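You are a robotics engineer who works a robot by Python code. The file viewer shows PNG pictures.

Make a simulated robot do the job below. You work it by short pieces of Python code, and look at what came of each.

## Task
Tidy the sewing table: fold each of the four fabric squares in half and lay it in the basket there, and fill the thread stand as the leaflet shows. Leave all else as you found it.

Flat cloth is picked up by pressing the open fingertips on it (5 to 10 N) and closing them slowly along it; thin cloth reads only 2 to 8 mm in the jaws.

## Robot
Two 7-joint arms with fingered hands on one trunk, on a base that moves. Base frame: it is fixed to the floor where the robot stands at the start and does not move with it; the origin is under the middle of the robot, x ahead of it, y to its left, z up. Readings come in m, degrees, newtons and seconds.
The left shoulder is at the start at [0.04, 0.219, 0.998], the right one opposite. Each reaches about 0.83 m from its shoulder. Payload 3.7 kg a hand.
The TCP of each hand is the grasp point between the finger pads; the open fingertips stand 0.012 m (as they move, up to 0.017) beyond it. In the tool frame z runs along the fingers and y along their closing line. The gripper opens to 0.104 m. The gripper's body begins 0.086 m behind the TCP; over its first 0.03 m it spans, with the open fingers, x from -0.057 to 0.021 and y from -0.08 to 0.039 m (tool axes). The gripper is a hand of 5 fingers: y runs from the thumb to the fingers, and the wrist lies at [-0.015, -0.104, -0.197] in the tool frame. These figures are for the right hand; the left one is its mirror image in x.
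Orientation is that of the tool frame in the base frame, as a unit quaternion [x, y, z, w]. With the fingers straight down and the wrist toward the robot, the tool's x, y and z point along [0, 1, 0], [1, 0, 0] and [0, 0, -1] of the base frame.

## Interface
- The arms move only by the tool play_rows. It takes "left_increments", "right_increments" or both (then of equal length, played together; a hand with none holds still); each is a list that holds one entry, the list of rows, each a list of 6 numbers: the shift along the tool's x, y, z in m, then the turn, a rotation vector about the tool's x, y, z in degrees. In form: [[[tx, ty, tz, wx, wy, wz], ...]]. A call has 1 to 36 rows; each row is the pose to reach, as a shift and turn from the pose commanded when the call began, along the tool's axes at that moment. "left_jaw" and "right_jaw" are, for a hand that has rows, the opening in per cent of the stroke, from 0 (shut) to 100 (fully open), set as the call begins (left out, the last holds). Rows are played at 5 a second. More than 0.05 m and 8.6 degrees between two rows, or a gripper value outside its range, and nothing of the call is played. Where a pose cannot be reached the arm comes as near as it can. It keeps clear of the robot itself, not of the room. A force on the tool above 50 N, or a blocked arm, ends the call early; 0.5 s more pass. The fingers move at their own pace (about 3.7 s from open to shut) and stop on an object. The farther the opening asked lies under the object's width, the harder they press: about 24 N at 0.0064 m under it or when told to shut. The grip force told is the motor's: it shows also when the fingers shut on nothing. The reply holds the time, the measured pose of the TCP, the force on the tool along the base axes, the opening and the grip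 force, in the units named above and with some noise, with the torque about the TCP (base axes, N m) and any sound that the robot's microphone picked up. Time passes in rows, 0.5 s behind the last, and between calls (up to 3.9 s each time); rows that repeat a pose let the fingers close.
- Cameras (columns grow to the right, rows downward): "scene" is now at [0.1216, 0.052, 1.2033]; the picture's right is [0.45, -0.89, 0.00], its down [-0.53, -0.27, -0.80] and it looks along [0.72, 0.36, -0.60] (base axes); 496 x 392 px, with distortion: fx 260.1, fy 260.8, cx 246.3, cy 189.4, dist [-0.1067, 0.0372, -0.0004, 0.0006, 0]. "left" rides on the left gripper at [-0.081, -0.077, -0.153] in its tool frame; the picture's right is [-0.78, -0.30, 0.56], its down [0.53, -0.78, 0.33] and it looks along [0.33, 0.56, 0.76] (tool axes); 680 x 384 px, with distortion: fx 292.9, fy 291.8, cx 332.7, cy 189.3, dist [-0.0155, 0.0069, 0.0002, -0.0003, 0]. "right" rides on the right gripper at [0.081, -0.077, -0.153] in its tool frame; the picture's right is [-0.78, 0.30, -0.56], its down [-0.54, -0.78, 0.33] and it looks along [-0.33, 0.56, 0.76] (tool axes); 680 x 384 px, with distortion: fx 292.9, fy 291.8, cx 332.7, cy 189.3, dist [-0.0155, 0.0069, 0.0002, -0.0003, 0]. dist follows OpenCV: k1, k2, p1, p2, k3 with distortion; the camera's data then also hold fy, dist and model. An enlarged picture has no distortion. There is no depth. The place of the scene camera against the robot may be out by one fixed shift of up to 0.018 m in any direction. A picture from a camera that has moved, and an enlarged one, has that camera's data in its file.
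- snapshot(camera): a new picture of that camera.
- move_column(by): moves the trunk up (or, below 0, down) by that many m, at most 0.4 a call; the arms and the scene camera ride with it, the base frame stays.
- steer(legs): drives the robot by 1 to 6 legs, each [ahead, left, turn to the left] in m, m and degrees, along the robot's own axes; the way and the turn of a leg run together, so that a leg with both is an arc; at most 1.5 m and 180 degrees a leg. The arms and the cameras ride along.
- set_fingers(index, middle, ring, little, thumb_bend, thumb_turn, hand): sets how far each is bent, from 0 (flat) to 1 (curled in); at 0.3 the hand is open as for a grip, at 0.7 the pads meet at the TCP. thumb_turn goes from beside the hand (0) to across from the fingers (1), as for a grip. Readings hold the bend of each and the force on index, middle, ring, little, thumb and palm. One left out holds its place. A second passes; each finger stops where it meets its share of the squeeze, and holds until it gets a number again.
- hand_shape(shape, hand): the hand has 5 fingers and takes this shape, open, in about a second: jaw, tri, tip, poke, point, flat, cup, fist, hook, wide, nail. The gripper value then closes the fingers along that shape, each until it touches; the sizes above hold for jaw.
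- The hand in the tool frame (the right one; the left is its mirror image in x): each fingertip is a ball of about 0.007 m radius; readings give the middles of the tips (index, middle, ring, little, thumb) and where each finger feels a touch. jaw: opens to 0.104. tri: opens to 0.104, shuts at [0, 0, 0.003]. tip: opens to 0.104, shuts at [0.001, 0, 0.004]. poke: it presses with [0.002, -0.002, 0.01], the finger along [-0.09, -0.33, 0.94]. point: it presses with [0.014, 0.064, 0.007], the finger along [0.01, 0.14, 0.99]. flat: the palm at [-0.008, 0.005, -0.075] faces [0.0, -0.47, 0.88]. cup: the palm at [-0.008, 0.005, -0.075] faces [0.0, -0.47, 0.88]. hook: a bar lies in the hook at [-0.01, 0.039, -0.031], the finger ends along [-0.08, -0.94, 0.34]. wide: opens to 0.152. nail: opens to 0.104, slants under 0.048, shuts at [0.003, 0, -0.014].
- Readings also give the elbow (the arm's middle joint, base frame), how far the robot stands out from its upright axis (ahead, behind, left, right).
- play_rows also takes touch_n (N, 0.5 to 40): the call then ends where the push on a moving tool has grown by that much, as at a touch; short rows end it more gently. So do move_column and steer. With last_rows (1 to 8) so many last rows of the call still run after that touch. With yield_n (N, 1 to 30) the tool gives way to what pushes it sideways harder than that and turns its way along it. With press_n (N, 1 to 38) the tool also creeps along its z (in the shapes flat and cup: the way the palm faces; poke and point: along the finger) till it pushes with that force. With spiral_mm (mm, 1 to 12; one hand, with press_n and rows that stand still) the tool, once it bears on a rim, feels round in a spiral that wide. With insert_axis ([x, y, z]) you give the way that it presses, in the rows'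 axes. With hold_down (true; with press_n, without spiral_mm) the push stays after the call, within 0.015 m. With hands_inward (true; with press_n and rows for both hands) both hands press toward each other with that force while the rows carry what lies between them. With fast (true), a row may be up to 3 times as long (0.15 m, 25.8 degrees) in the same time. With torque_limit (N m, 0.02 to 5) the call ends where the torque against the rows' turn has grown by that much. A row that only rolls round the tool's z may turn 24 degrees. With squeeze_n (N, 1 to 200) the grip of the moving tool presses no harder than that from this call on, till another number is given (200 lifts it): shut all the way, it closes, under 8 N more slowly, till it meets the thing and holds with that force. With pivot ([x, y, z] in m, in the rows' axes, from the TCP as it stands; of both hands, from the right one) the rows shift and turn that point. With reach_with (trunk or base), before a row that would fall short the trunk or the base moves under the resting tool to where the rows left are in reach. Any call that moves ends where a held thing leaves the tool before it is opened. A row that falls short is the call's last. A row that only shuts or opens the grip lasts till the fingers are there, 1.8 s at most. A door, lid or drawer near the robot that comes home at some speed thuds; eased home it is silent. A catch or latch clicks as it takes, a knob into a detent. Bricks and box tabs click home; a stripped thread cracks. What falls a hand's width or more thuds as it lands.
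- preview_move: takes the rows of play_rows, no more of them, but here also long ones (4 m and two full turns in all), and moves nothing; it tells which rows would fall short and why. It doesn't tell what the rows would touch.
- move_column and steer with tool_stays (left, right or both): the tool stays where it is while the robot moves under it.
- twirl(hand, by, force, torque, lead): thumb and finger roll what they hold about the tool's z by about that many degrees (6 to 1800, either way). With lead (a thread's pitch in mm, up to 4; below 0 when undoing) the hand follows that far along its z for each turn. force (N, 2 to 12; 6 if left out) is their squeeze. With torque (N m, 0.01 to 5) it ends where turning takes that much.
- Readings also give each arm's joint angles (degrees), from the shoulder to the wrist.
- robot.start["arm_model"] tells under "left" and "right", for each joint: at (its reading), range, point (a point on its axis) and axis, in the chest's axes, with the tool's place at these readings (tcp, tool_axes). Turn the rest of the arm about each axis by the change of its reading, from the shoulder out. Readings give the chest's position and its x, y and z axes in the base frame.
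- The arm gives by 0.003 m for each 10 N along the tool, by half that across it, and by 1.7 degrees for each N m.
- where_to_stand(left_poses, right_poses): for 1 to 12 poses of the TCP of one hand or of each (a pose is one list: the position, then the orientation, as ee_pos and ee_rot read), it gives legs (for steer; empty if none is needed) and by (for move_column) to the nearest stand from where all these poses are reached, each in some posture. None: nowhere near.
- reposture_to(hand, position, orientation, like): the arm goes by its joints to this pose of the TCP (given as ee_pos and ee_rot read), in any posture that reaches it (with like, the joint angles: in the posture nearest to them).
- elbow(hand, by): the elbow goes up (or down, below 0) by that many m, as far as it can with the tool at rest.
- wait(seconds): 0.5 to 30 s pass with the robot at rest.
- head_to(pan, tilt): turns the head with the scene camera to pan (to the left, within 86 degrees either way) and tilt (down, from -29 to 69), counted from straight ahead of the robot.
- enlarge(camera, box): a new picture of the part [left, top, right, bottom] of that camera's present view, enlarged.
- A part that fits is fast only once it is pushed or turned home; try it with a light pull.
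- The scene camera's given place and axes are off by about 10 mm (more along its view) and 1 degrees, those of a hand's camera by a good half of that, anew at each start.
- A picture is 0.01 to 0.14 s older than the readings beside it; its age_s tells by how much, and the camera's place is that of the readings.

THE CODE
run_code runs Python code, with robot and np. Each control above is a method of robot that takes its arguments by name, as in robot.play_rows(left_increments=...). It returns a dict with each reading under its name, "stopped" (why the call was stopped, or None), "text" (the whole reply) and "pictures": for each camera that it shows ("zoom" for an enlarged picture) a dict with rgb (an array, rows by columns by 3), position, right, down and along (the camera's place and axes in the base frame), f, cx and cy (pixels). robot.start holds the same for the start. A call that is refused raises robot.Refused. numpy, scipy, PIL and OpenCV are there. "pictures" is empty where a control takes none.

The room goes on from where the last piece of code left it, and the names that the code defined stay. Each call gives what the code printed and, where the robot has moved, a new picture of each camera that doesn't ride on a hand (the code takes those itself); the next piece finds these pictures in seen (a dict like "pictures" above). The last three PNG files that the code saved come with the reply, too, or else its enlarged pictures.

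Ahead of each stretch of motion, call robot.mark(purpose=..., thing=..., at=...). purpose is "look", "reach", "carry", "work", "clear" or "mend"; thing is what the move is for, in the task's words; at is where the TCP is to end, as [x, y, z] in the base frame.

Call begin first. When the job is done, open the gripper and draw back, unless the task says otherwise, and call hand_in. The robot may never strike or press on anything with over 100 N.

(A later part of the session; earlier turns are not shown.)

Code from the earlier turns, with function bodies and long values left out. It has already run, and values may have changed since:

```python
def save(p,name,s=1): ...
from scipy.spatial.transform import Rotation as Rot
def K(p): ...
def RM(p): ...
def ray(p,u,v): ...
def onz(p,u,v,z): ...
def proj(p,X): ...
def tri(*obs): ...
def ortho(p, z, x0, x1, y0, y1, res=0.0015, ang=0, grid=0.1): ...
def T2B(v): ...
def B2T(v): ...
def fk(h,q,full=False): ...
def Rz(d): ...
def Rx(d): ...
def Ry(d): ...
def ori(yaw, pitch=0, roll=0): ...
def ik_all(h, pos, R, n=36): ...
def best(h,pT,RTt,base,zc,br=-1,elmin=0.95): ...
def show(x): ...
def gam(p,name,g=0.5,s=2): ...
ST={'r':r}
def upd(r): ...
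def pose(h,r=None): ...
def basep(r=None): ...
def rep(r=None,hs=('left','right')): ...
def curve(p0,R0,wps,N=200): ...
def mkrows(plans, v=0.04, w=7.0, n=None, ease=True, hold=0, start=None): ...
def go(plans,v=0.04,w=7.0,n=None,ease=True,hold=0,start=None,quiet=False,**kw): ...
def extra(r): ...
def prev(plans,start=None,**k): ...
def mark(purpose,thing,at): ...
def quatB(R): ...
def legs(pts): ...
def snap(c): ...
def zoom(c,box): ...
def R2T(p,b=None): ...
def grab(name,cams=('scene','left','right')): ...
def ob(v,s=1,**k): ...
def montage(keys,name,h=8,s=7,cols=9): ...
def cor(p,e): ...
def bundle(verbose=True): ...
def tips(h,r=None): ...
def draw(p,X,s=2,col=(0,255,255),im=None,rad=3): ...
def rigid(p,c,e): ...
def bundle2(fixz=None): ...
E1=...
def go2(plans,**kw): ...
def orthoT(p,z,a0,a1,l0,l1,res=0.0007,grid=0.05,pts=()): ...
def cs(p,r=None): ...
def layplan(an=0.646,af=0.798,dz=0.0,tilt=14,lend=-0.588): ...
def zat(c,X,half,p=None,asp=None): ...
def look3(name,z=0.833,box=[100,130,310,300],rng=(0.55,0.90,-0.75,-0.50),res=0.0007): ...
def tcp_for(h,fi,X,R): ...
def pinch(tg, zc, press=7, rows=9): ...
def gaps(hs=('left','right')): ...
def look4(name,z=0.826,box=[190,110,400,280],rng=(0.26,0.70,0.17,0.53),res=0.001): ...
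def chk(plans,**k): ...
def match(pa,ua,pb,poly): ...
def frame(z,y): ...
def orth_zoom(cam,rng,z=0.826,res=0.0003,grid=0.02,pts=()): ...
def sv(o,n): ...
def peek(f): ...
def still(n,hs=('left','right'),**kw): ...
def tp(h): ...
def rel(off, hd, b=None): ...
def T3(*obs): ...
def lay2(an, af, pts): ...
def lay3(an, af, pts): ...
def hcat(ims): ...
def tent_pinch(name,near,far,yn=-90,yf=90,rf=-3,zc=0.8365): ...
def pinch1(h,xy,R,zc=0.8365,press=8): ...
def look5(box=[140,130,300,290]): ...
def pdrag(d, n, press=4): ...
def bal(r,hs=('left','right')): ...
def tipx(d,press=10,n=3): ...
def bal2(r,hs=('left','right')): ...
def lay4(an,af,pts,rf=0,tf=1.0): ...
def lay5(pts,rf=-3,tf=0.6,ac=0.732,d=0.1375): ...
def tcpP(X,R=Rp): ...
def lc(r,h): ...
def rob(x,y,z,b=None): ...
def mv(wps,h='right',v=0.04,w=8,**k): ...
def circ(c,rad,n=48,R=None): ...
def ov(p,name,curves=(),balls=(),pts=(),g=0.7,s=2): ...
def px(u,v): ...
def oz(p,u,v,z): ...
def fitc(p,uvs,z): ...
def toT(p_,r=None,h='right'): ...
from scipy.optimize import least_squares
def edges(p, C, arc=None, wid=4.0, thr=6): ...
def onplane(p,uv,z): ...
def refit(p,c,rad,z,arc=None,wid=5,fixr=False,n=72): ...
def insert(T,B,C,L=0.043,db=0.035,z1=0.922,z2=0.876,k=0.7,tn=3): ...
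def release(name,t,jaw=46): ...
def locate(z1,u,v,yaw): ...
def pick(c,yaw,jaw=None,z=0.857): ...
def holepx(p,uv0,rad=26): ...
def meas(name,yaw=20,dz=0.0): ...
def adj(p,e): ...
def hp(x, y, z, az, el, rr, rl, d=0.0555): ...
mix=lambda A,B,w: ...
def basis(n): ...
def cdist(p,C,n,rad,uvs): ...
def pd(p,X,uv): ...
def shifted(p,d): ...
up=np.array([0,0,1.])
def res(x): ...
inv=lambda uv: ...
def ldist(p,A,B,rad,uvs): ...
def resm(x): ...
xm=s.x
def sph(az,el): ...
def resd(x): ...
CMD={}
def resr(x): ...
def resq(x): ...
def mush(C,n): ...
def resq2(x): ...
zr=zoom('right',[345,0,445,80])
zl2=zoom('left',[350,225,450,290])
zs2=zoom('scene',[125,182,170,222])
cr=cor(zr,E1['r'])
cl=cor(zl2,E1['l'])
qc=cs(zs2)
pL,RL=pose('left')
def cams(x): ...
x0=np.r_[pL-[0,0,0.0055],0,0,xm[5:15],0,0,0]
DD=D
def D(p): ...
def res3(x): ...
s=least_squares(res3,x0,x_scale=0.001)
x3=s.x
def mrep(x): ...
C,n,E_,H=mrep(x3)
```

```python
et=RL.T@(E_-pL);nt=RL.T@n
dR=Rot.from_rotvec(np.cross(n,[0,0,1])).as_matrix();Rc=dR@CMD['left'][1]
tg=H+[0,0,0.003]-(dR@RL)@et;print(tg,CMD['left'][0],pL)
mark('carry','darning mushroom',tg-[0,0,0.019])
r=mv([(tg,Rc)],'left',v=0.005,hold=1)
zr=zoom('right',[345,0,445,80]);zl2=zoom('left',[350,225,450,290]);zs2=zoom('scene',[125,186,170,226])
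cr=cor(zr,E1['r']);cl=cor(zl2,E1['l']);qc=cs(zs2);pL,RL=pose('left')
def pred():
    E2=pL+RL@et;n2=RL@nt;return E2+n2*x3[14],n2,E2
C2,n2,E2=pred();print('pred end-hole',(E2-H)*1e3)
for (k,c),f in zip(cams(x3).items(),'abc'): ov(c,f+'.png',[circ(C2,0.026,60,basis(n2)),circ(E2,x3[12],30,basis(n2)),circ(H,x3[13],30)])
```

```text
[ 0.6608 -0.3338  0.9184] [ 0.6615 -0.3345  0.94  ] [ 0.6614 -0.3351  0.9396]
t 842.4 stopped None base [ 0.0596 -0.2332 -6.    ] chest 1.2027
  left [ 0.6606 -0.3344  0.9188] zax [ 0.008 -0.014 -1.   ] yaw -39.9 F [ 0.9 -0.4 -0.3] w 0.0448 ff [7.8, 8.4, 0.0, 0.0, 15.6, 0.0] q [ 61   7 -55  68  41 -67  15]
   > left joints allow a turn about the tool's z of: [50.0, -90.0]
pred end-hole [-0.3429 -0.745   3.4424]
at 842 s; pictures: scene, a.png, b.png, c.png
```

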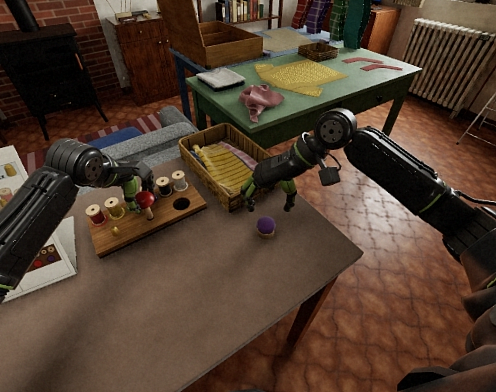

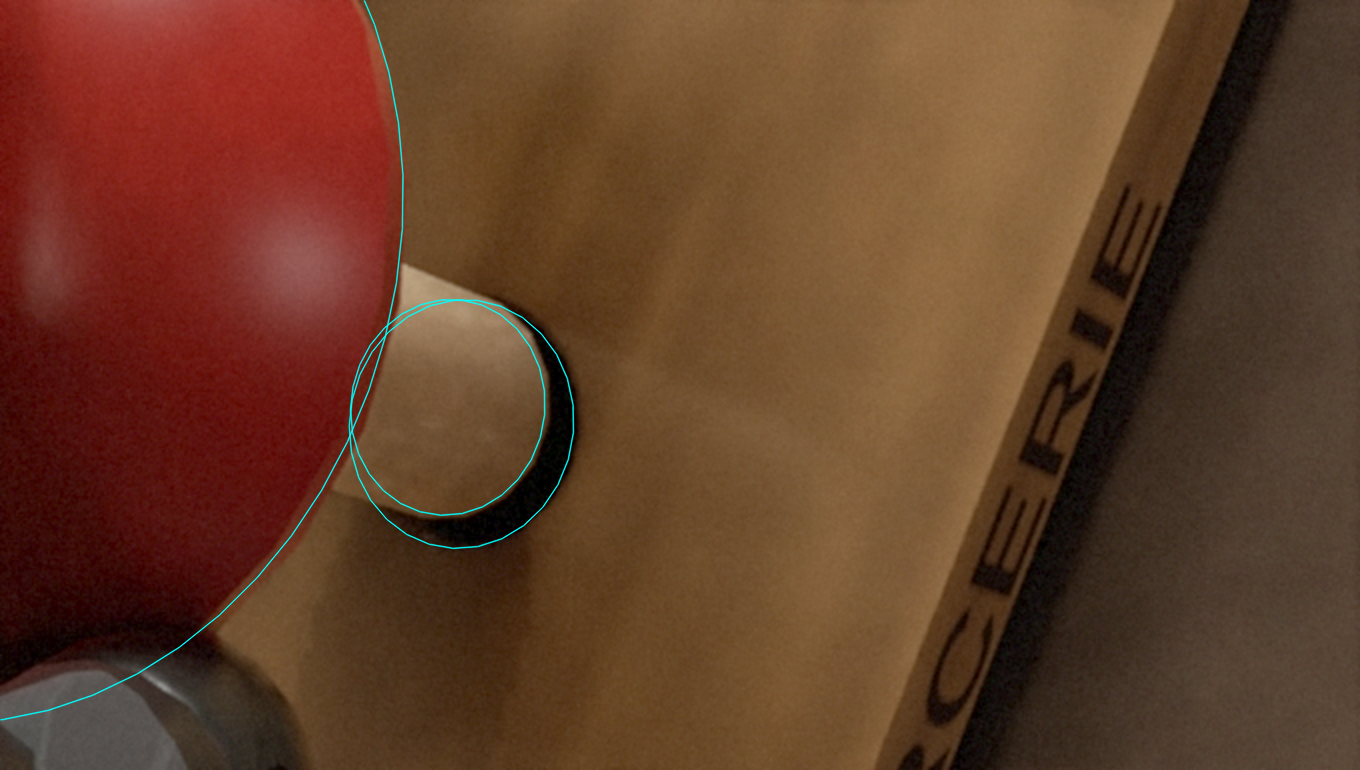

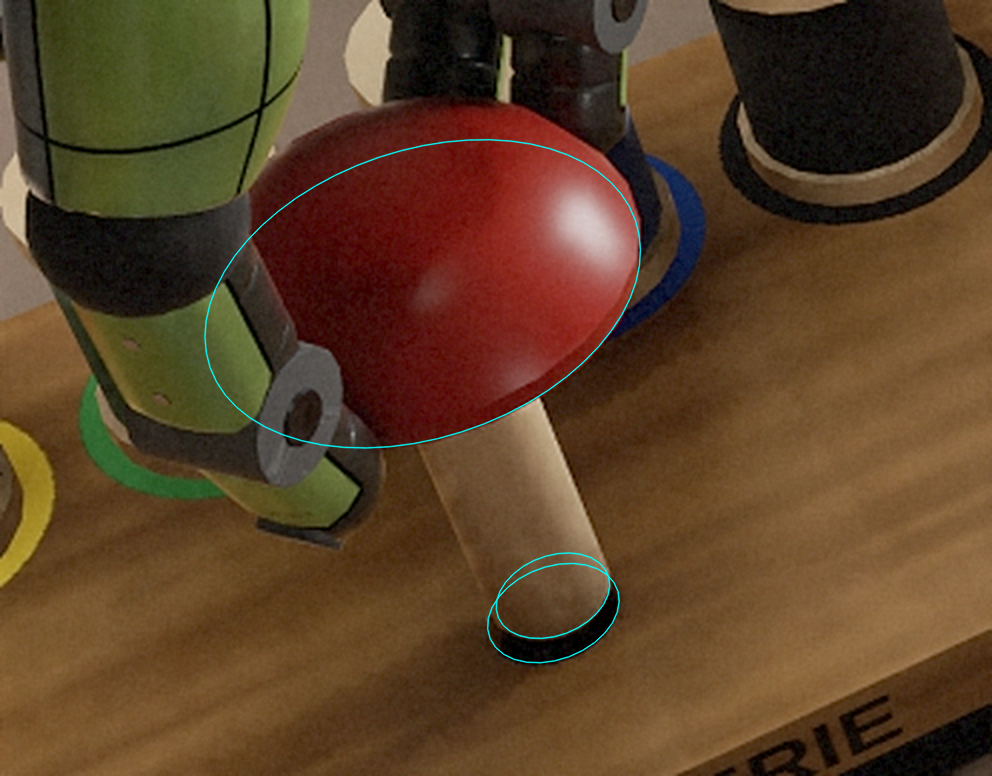

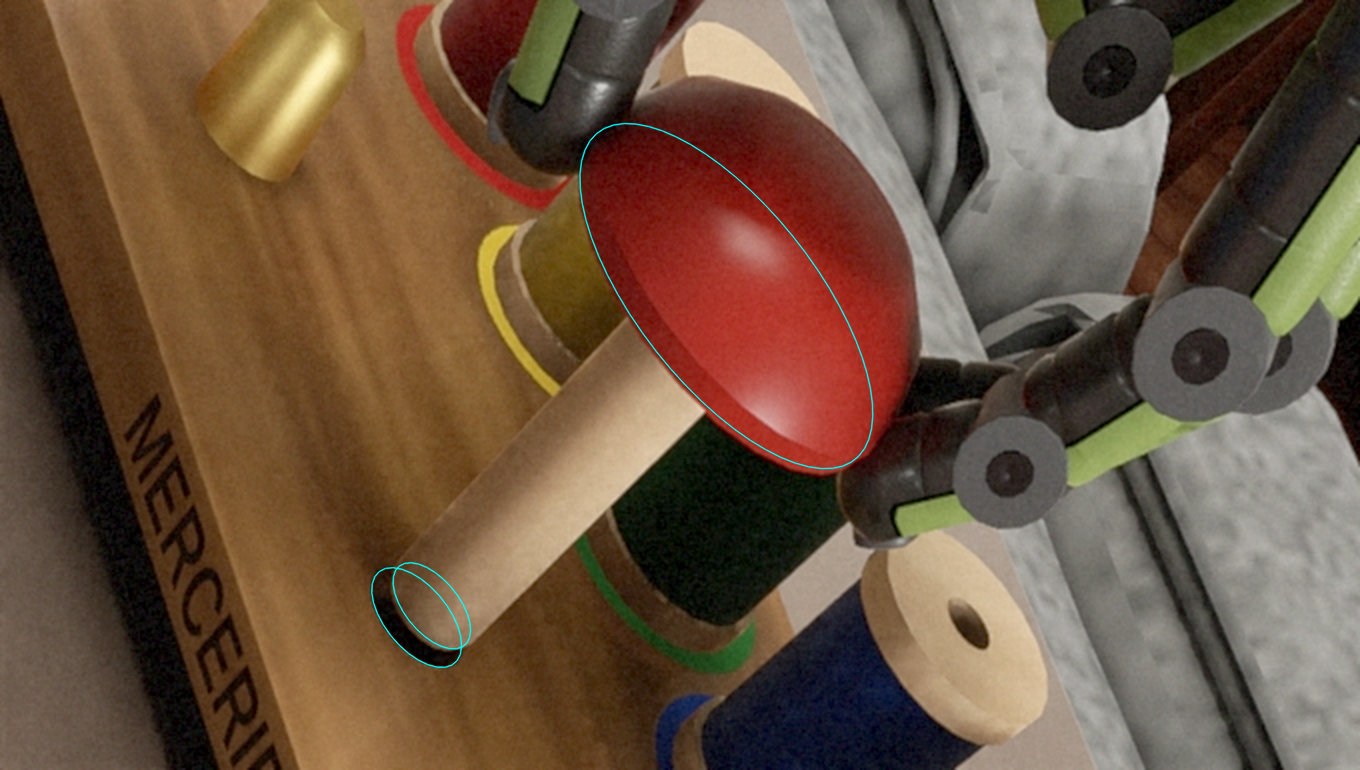

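```python
t1=tg+[0.0003,0.0008,0]
r=mv([(t1-[0,0,0.0007],Rc),(t1-[0,0,0.0065],Rc)],'left',v=0.0007,ease=False,touch_n=2.5)
def look_m():
    global cr,cl,qc,pL,RL
    zr=zoom('right',[345,0,445,80]);zl2=zoom('left',[350,225,450,290]);zs2=zoom('scene',[125,186,170,226])
    cr=cor(zr,E1['r']);cl=cor(zl2,E1['l']);qc=cs(zs2);pL,RL=pose('left')
    C2,n2,E2=pred();print('pred end-hole',(E2-H)*1e3)
    for (k,c),f in zip(cams(x3).items(),'abc'): ov(c,f+'.png',[circ(C2,0.026,60,basis(n2)),circ(H,x3[13],30)])
look_m()
```

```text
t 844.8 stopped None base [ 0.0596 -0.2332 -6.    ] chest 1.2027
  left [ 0.6609 -0.3337  0.9123] zax [ 0.008 -0.014 -1.   ] yaw -39.9 F [ 0.4 -0.6 -0.2] w 0.0448 ff [7.9, 8.3, 0.1, 0.0, 15.6, 0.0] q [ 60   7 -55  68  41 -66  14]
   > left joints allow a turn about the tool's z of: [50.0, -90.0]
pred end-hole [ 0.0299 -0.0808 -3.0576]
at 845 s; pictures: scene, a.png, b.png, c.png
```

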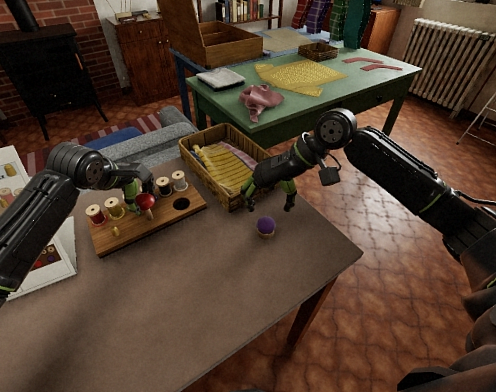

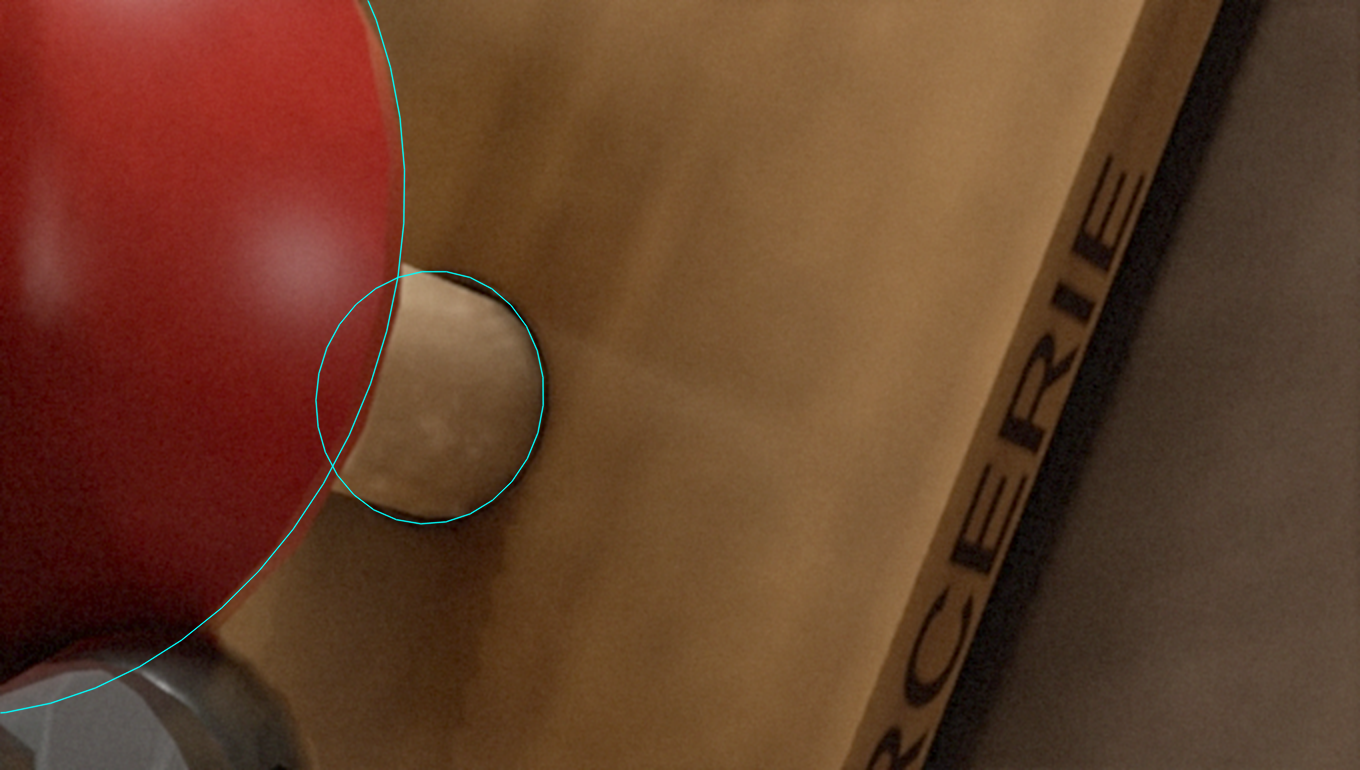

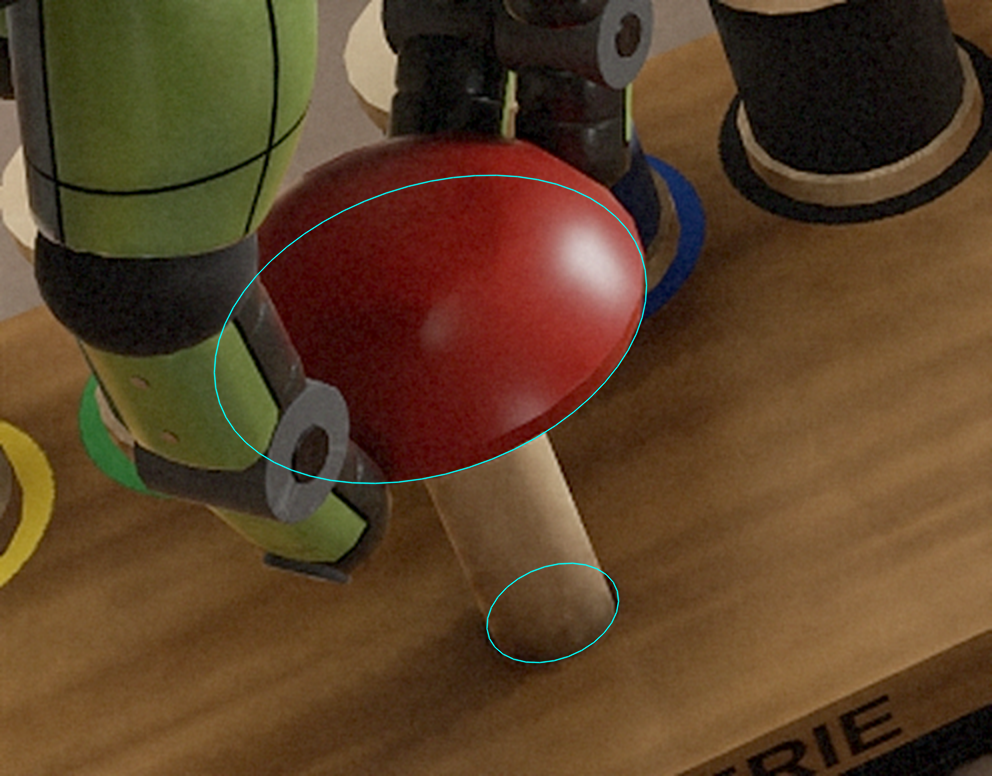

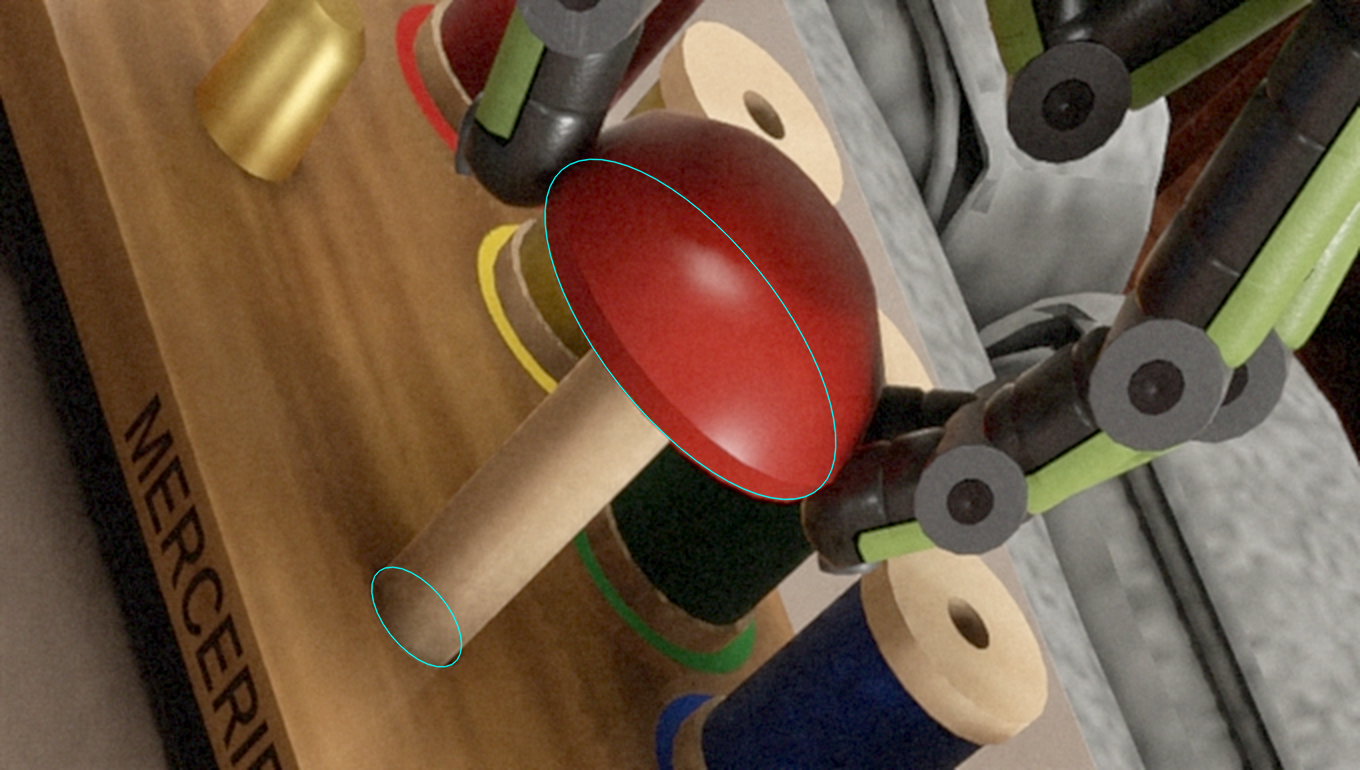

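```python
r=mv([(np.r_[t1[:2],0.8945],Rc)],'left',v=0.001,ease=False,touch_n=2.5)
print(r['text'][-600:])
look_m()
```

```text
t 848.0 stopped stopped in row 14 (left hand): the force on the tool changed by as much as was asked; the commanded pose now lies on the row's line, as far along as the tool got base [ 0.0596 -0.2332 -6.    ] chest 1.2027
  left [ 0.6609 -0.3336  0.9025] zax [ 0.008 -0.014 -1.   ] yaw -39.9 F [ 0.6 -0.4  0.6] w 0.0448 ff [7.9, 8.1, 0.0, 0.0, 15.6, 0.1] q [ 59   7 -55  67  41 -65  14]
   > left joints allow a turn about the tool's z of: [50.0, -80.0]
   > stopped in row 14 (left hand): the force on the tool changed by as much as was asked; the commanded pose now lies on the row's line, as far along as the tool got
es: [24.0, 54.7, -16.8, 106.2, 80.6, -76.2, -30.9]
right_elbow: [0.6551, -0.328, 1.039]
left joints allow a turn about the tool's z of: [50.0, -80.0]
trunk travel left (down, up): [-0.44, 0.031]
robot x, y, heading: [0.2213, -0.0947, 46.5]
stands out: [0.67, 0.31, 0.32, 0.55]
chest position: [0.2229, -0.0954, 1.2027]
chest axes: [[0.6916, 0.7223, -0.0025], [-0.7223, 0.6916, 0.0016], [0.0029, 0.0006, 1.0]]
head pan, tilt: [-28.0, 45.0]
stopped in row 14 (left hand): the force on the tool changed by as much as was asked; the commanded pose now lies on the row's line, as far along as the tool got
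pred end-hole [ -0.031   -0.0015 -12.8576]
at 848 s; pictures: scene, a.png, b.png, c.png
```

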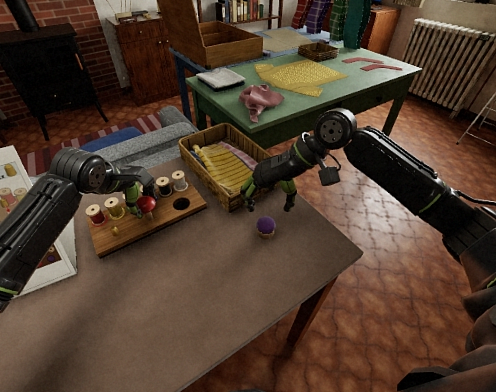

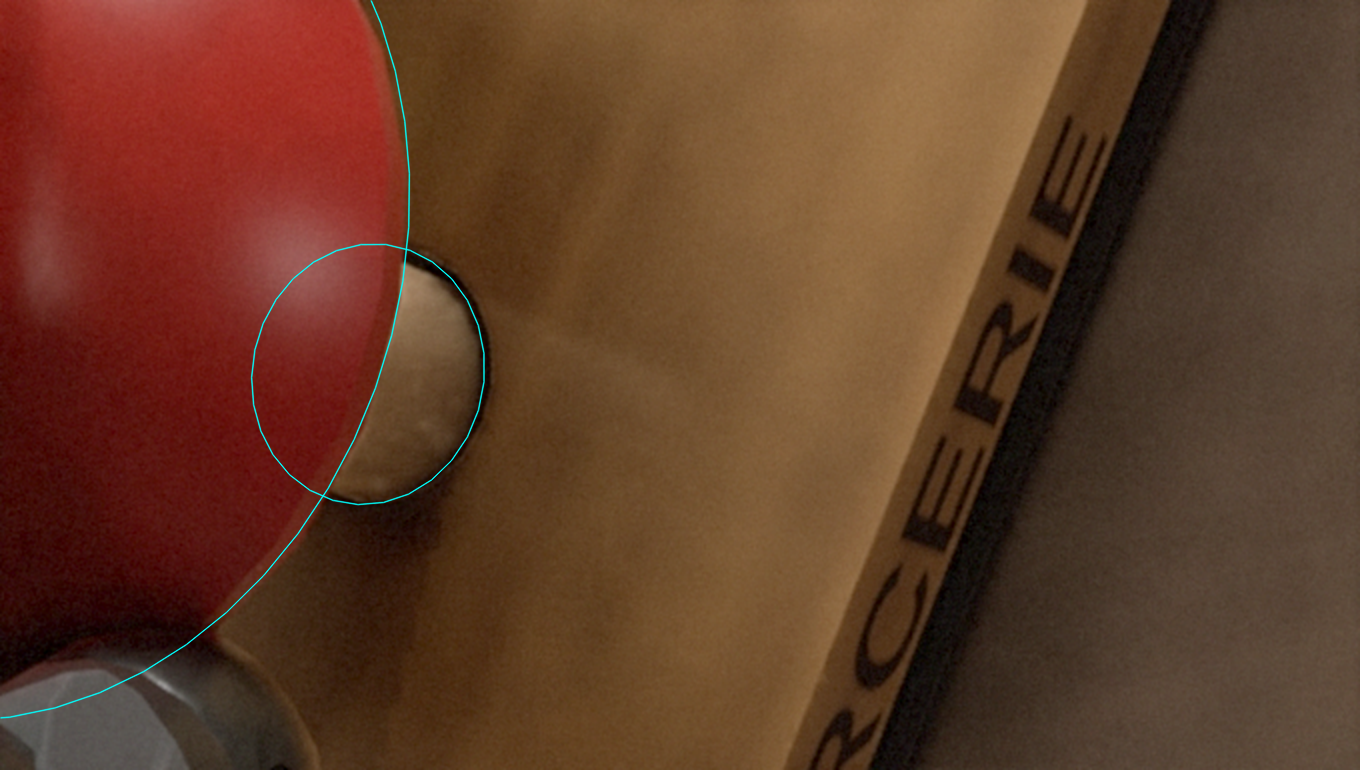

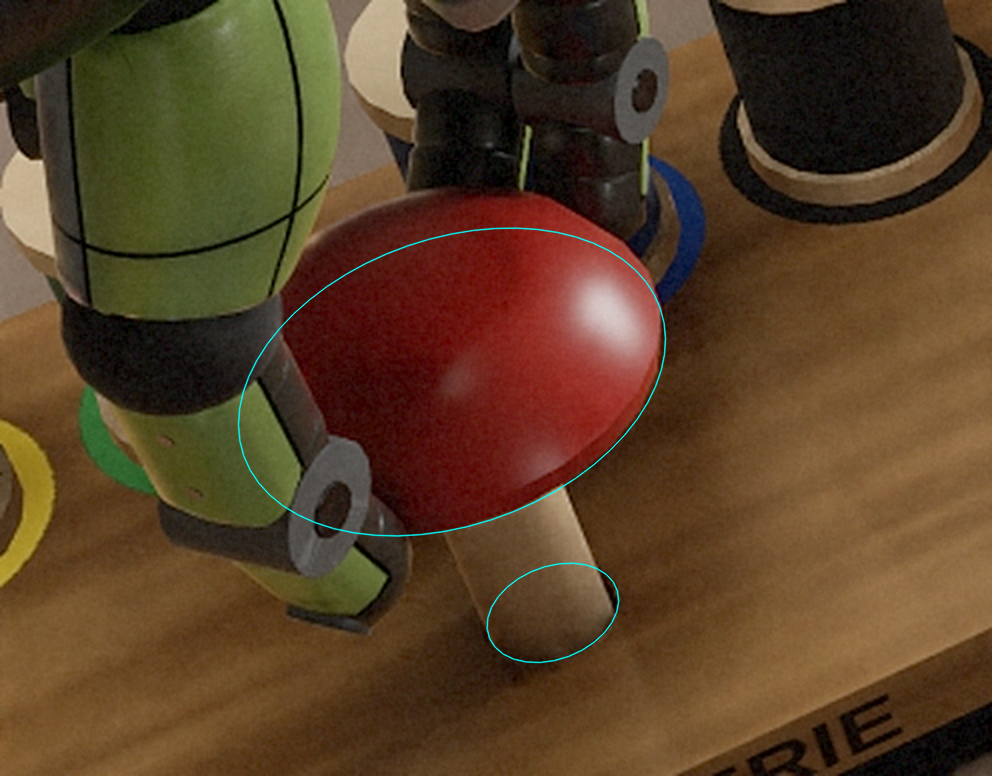

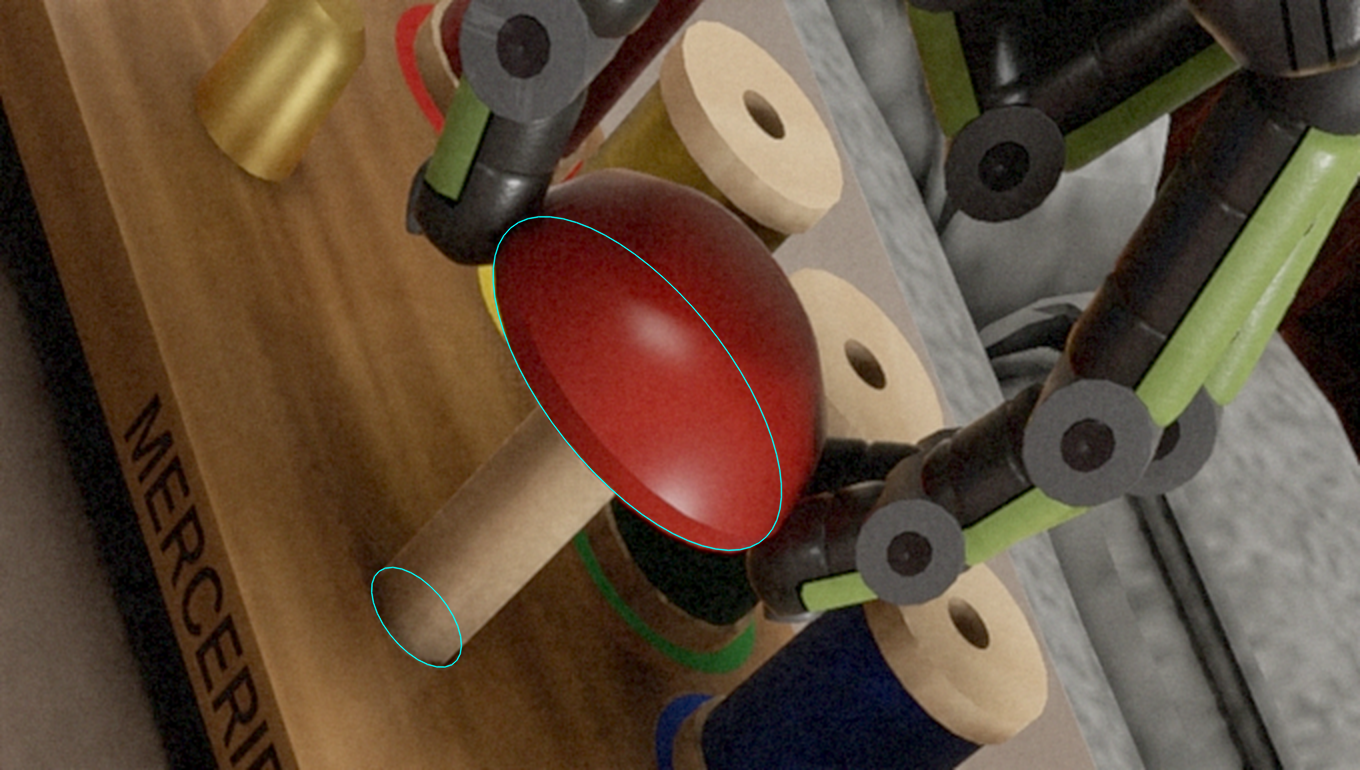

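```python
zp=zoom('right',[230,205,340,310]);zq=zoom('scene',[246,208,286,244]);gam(zp,'a.png',0.7);gam(zq,'b.png',0.7)
```

```text
at 848 s; pictures: a.png, b.png
```

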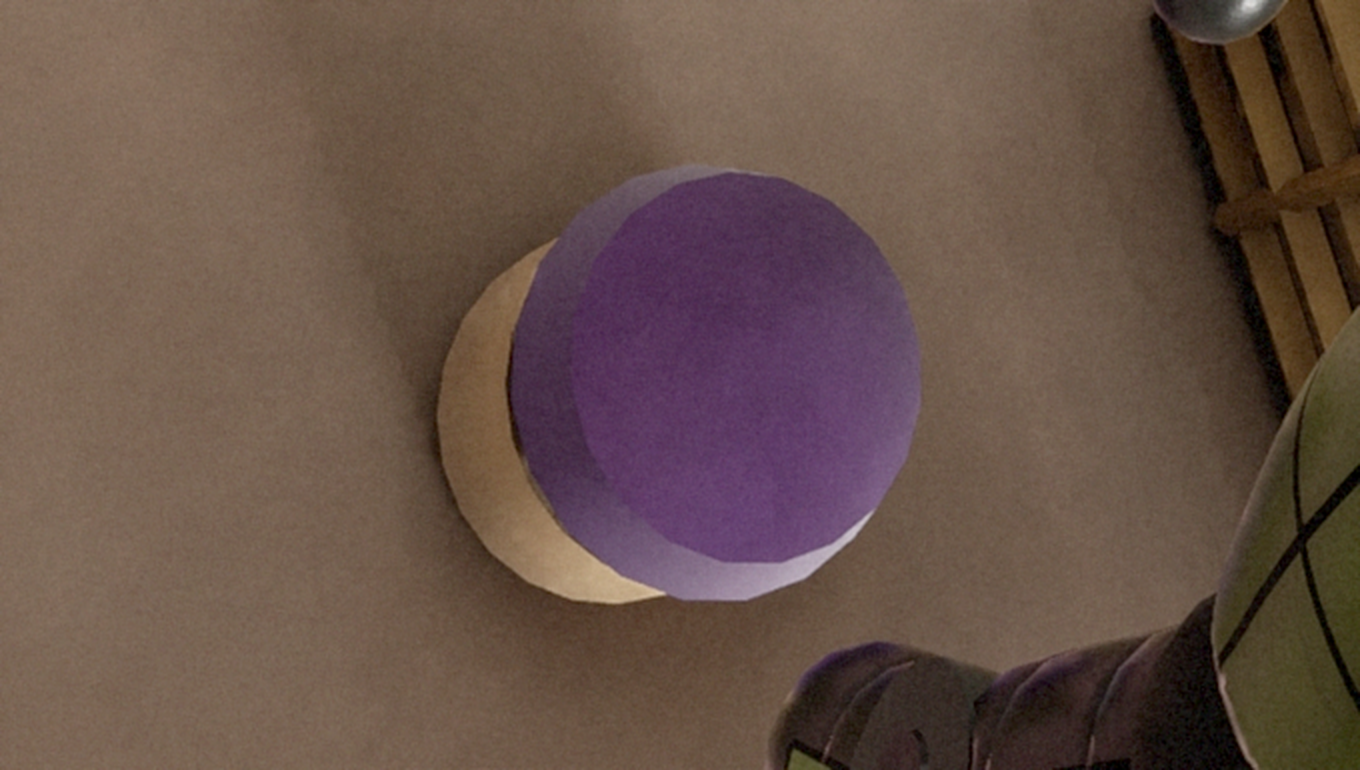

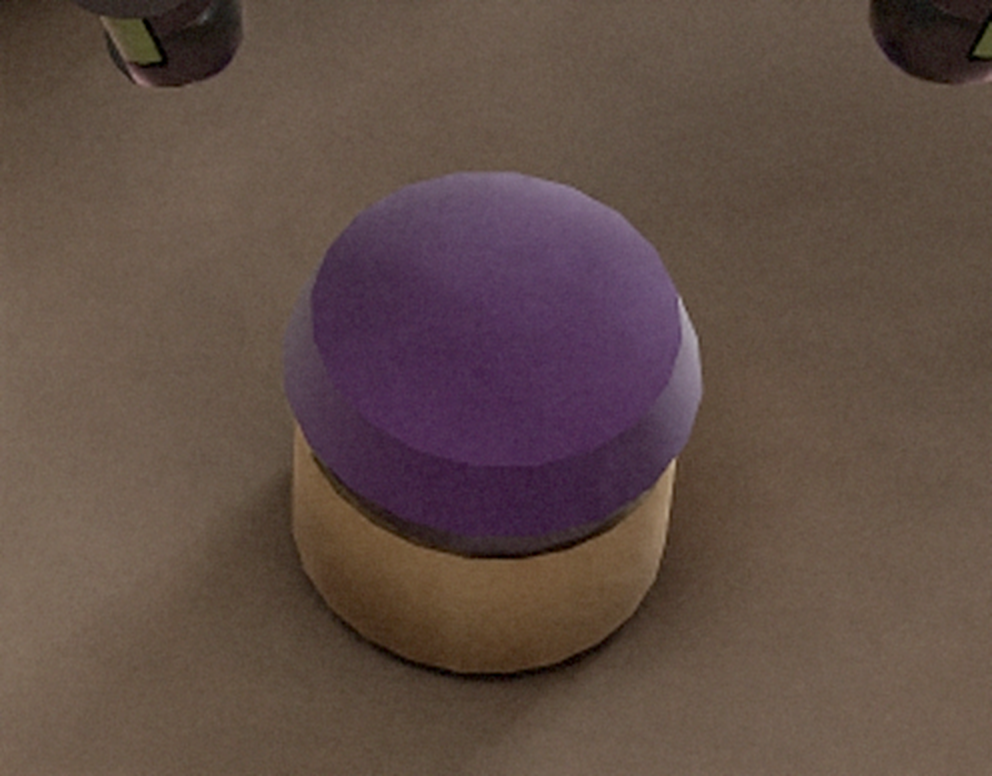

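```python
cp=cor(zp,E1['r']);cq=cs(zq)
PD=dict(r=dict(b=[(555,240),(490,287),(455,345),(439,420),(457,500),(495,555),(545,590),(605,603)],w=[(690,165),(620,187),(560,237),(522,310),(514,400),(545,495),(600,560),(680,598),(750,600),(810,578)],u=[(730,172),(670,188),(605,245),(574,340),(590,440),(635,510),(700,553),(770,563),(830,543),(890,480),(920,385),(905,290),(850,215),(790,181)]),
 s=dict(b=[(300,560),(335,615),(400,657),(480,674),(560,662),(625,622),(657,575)],t=[(312,460),(360,510),(430,547),(490,558),(560,548),(625,520)],w=[(283,365),(305,435),(360,490),(420,524),(490,537),(560,529),(625,503),(680,445),(703,385)],u=[(312,310),(325,370),(370,425),(430,457),(500,466),(570,455),(635,420),(675,365),(682,320)]))
def resp(x):
    B=x[:3];ring=dict(b=(0,x[3]),t=(x[4],x[3]),w=(x[5],x[6]),u=(x[7],x[8]));o=[]
    for k,c in dict(r=cp,s=cor(cq,np.r_[0,0,x[11],x[9],x[10],0])).items():
        for g,uv in PD[k].items(): o.append(cdist(c,B+up*ring[g][0],up,ring[g][1],uv))
    o+=[[(B[2]-0.8245)/0.0007,x[11]/0.005],x[9:11]/0.02]
    return np.concatenate(o)
s=least_squares(resp,[0.47,-0.56,0.824,0.022,0.024,0.030,0.024,0.043,0.021,0,0,0],x_scale=0.001);xp=s.x;print(xp.round(4),s.fun.round(1))
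print(np.array(ST['r']['right_fingertips']))
# big hole from the right camera
zb=zoom('right',[360,90,420,150]);gam(zb,'a.png',0.7)
zb2=zoom('scene',[164,188,200,220]);gam(zb2,'b.png',0.7)
```

```text
[ 0.4727 -0.559   0.8245  0.0221  0.0227  0.0295  0.0241  0.038   0.0209  0.0073 -0.0043 -0.0004] [ 1.4 -0.9 -1.7 -0.6 -0.5 -0.3  0.1 -0.2 -0.4 -1.1 -0.4  0.4  0.8  0.6  0.7  0.5  0.9  1.2  0.6  0.6  1.   0.2 -0.4 -0.2 -0.   0.2 -0.6 -2.  -0.6  0.8  0.5
  0.2  0.4  1.   0.6  0.3  0.2 -0.1 -0.1  0.9 -0.9 -0.3  0.3 -0.6  1.  -1.  -0.8 -1.4  0.6  0.7 -0.2 -0.1 -1.6  0.3 -0.9 -0.1  0.9  1.1 -0.5 -1.2 -0.8  0.2
  0.8  0.1 -0.1  0.4 -0.2]
[[ 0.0085  0.0399  0.0042]
 [-0.0081  0.0384  0.0045]
 [-0.0249 -0.0064 -0.055 ]
 [-0.0366 -0.0077 -0.0618]
 [ 0.0002 -0.0402  0.0025]]
at 848 s; pictures: a.png, b.png
```

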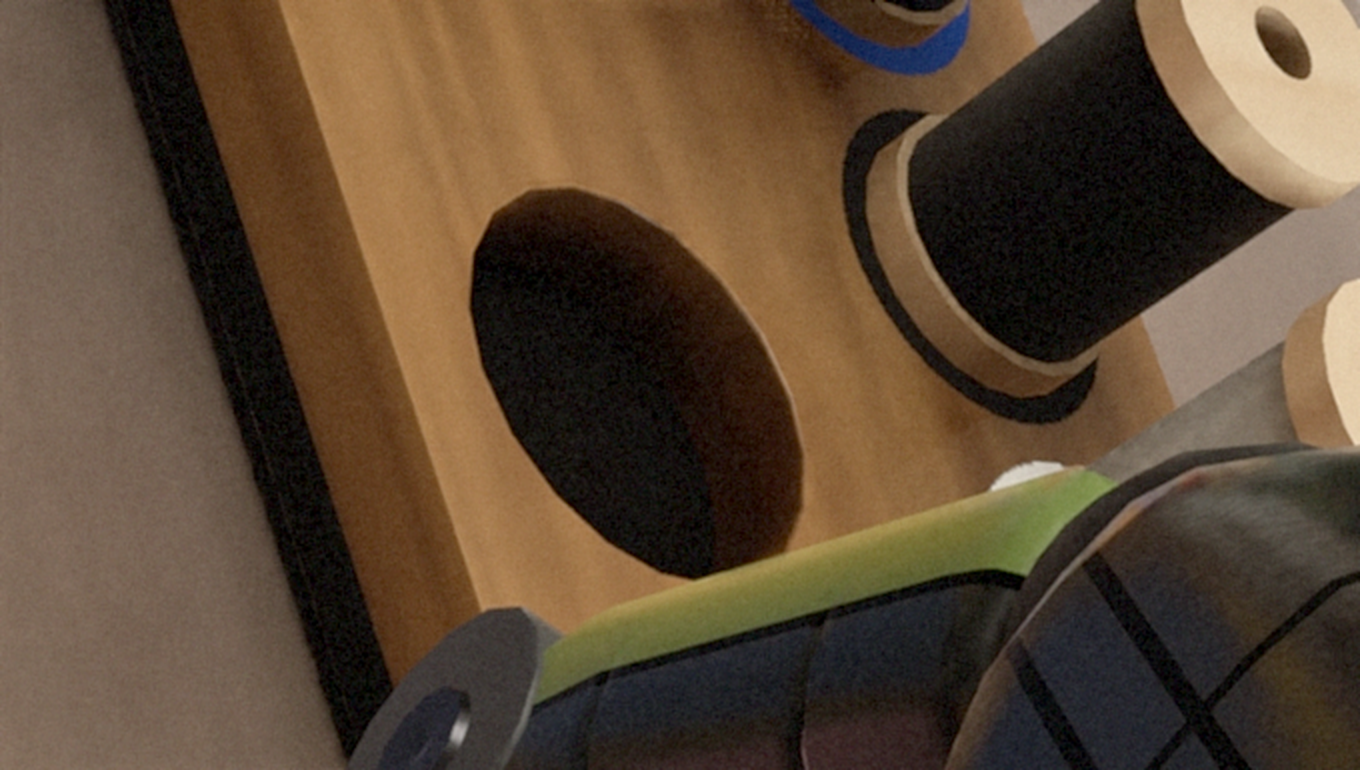

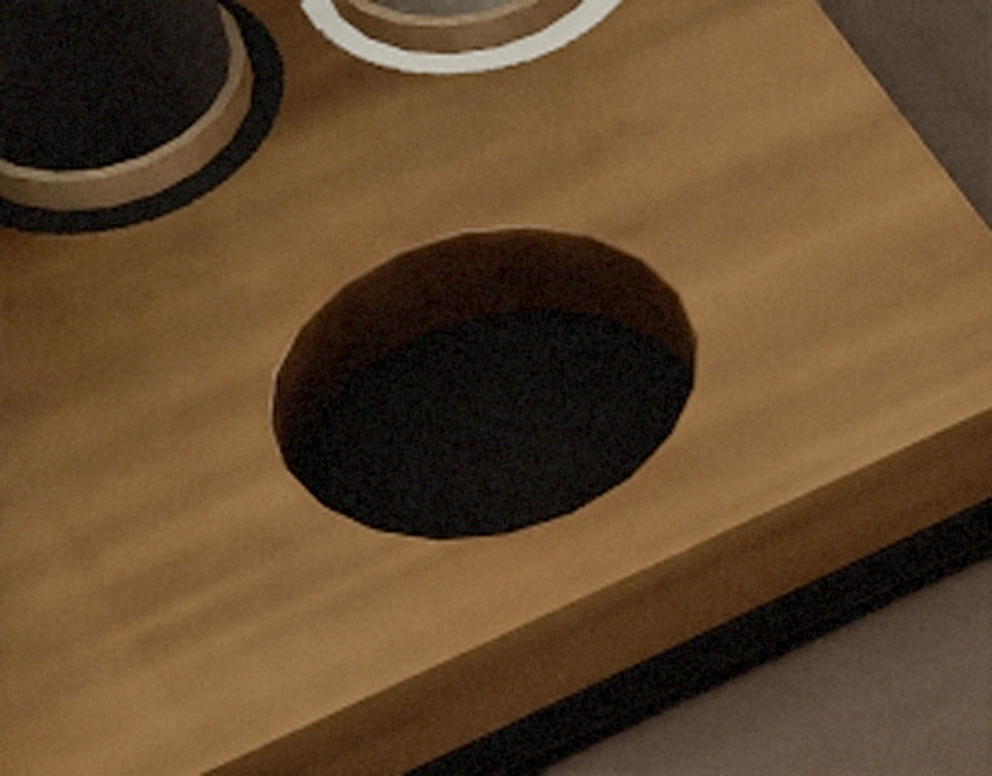

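```python
cb=cor(zb,E1['r']);cb2=cs(zb2)
def resb(x):
    Hb=x[:3];q=cor(cb2,np.r_[0,0,x[7],x[5],x[6],0])
    return np.concatenate([cdist(cb,Hb,up,x[3],[(471,300),(474,250),(492,213),(530,190),(575,188),(630,205),(690,252),(745,320),(790,400),(804,465),(800,520),(690,577),(635,556),(570,510),(515,440),(482,365)]),
     cdist(cb,Hb-up*x[4],up,x[3],[(714,520),(705,470),(680,410)]),
     cdist(q,Hb,up,x[3],[(270,400),(283,352),(335,292),(410,247),(500,227),(590,236),(660,272),(697,345),(680,415),(610,485),(540,522),(450,540),(370,528),(300,483)]),
     cdist(q,Hb-up*x[4],up,x[3],[(330,385),(400,342),(470,317),(540,309),(610,318),(670,345)]),[(Hb[2]-0.848)/0.0005,x[7]/0.004]])
s=least_squares(resb,[0.66,-0.42,0.848,0.023,0.014,0,0,0],x_scale=0.001);xb=s.x;print(xb.round(4),s.fun.round(1))
pL,RL=pose('left');CMD['left']=None
mark('clear','darning mushroom',[0.52,-0.22,1.0])
r=still(3,('left',),left_jaw=57);rep(r,('left',))
pL,RL=pose('left');RP=ori(57)
G=np.array([xp[0],xp[1],0.8540])
planL=[(pL+[0,0,0.035],RL),(pL+[-0.04,0.035,0.08],RL),(np.array([0.52,-0.22,1.0]),ori(-40))]
planR=[(np.r_[G[:2],0.905],ori(54)),(np.r_[G[:2],0.88],RP),(G,RP)]
chk({'left':planL,'right':planR},v=0.018,w=6)
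mark('reach','pincushion',G)
r=go2({'left':planL,'right':planR},v=0.018,w=6,hold=1)
zp=zoom('right',[260,190,400,340]);gam(zp,'a.png',0.7)
zs=zoom('scene',[115,175,195,240]);gam(zs,'b.png',0.7)
zq=zoom('scene',[236,200,296,252]);gam(zq,'c.png',0.7)
```

```text
[ 0.6619 -0.4197  0.848   0.0233  0.0133  0.0091 -0.003   0.001 ] [-0.7  0.2  0.5 -0.3 -0.5  0.5 -1.  -1.8  0.6  0.7  1.1 -1.7 -1.2  0.9  1.   0.2 -0.2  0.2  0.2 -0.4  0.2 -0.7  0.1  0.  -0.   0.9  1.   0.3 -1.4 -0.2  1.
  0.3 -1.   3.9 -0.3 -1.2 -1.6 -1.1  0.6  0.   0.3]
t 849.6 stopped None base [ 0.0596 -0.2332 -6.    ] chest 1.2027
  left [ 0.6608 -0.3334  0.9021] zax [ 0.008 -0.014 -1.   ] yaw -39.9 F [ 0.6 -0.3 -0.4] w 0.0592 ff [0.0, 0.0, 0.1, 0.0, 0.1, 0.0] q [ 59   7 -55  68  41 -65  14]
t 853.0 stopped None base [ 0.0596 -0.2332 -6.    ] chest 1.2027
  left [ 0.52   -0.2199  0.9999] zax [-0.    -0.002 -1.   ] yaw -40.1 F [ 0.6 -0.1 -0.1] w 0.0592 ff [0.1, 0.0, 0.0, 0.0, 0.0, 0.0] q [ 53  30 -46 118  48 -91  30]
  right [ 0.4722 -0.5585  0.8527] zax [-0.002  0.013 -1.   ] yaw 56.5 F [-0.3  0.9  0.5] w 0.0648 ff [0.0, 0.0, 0.1, 0.0, 0.0, 0.1] q [ 21  50 -20  97  80 -72 -46]
   > left joints allow a turn about the tool's z of: [200.0, -160.0]
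   > right joints allow a turn about the tool's z of: [150.0, -150.0]
at 853 s; pictures: scene, a.png, b.png, c.png
```

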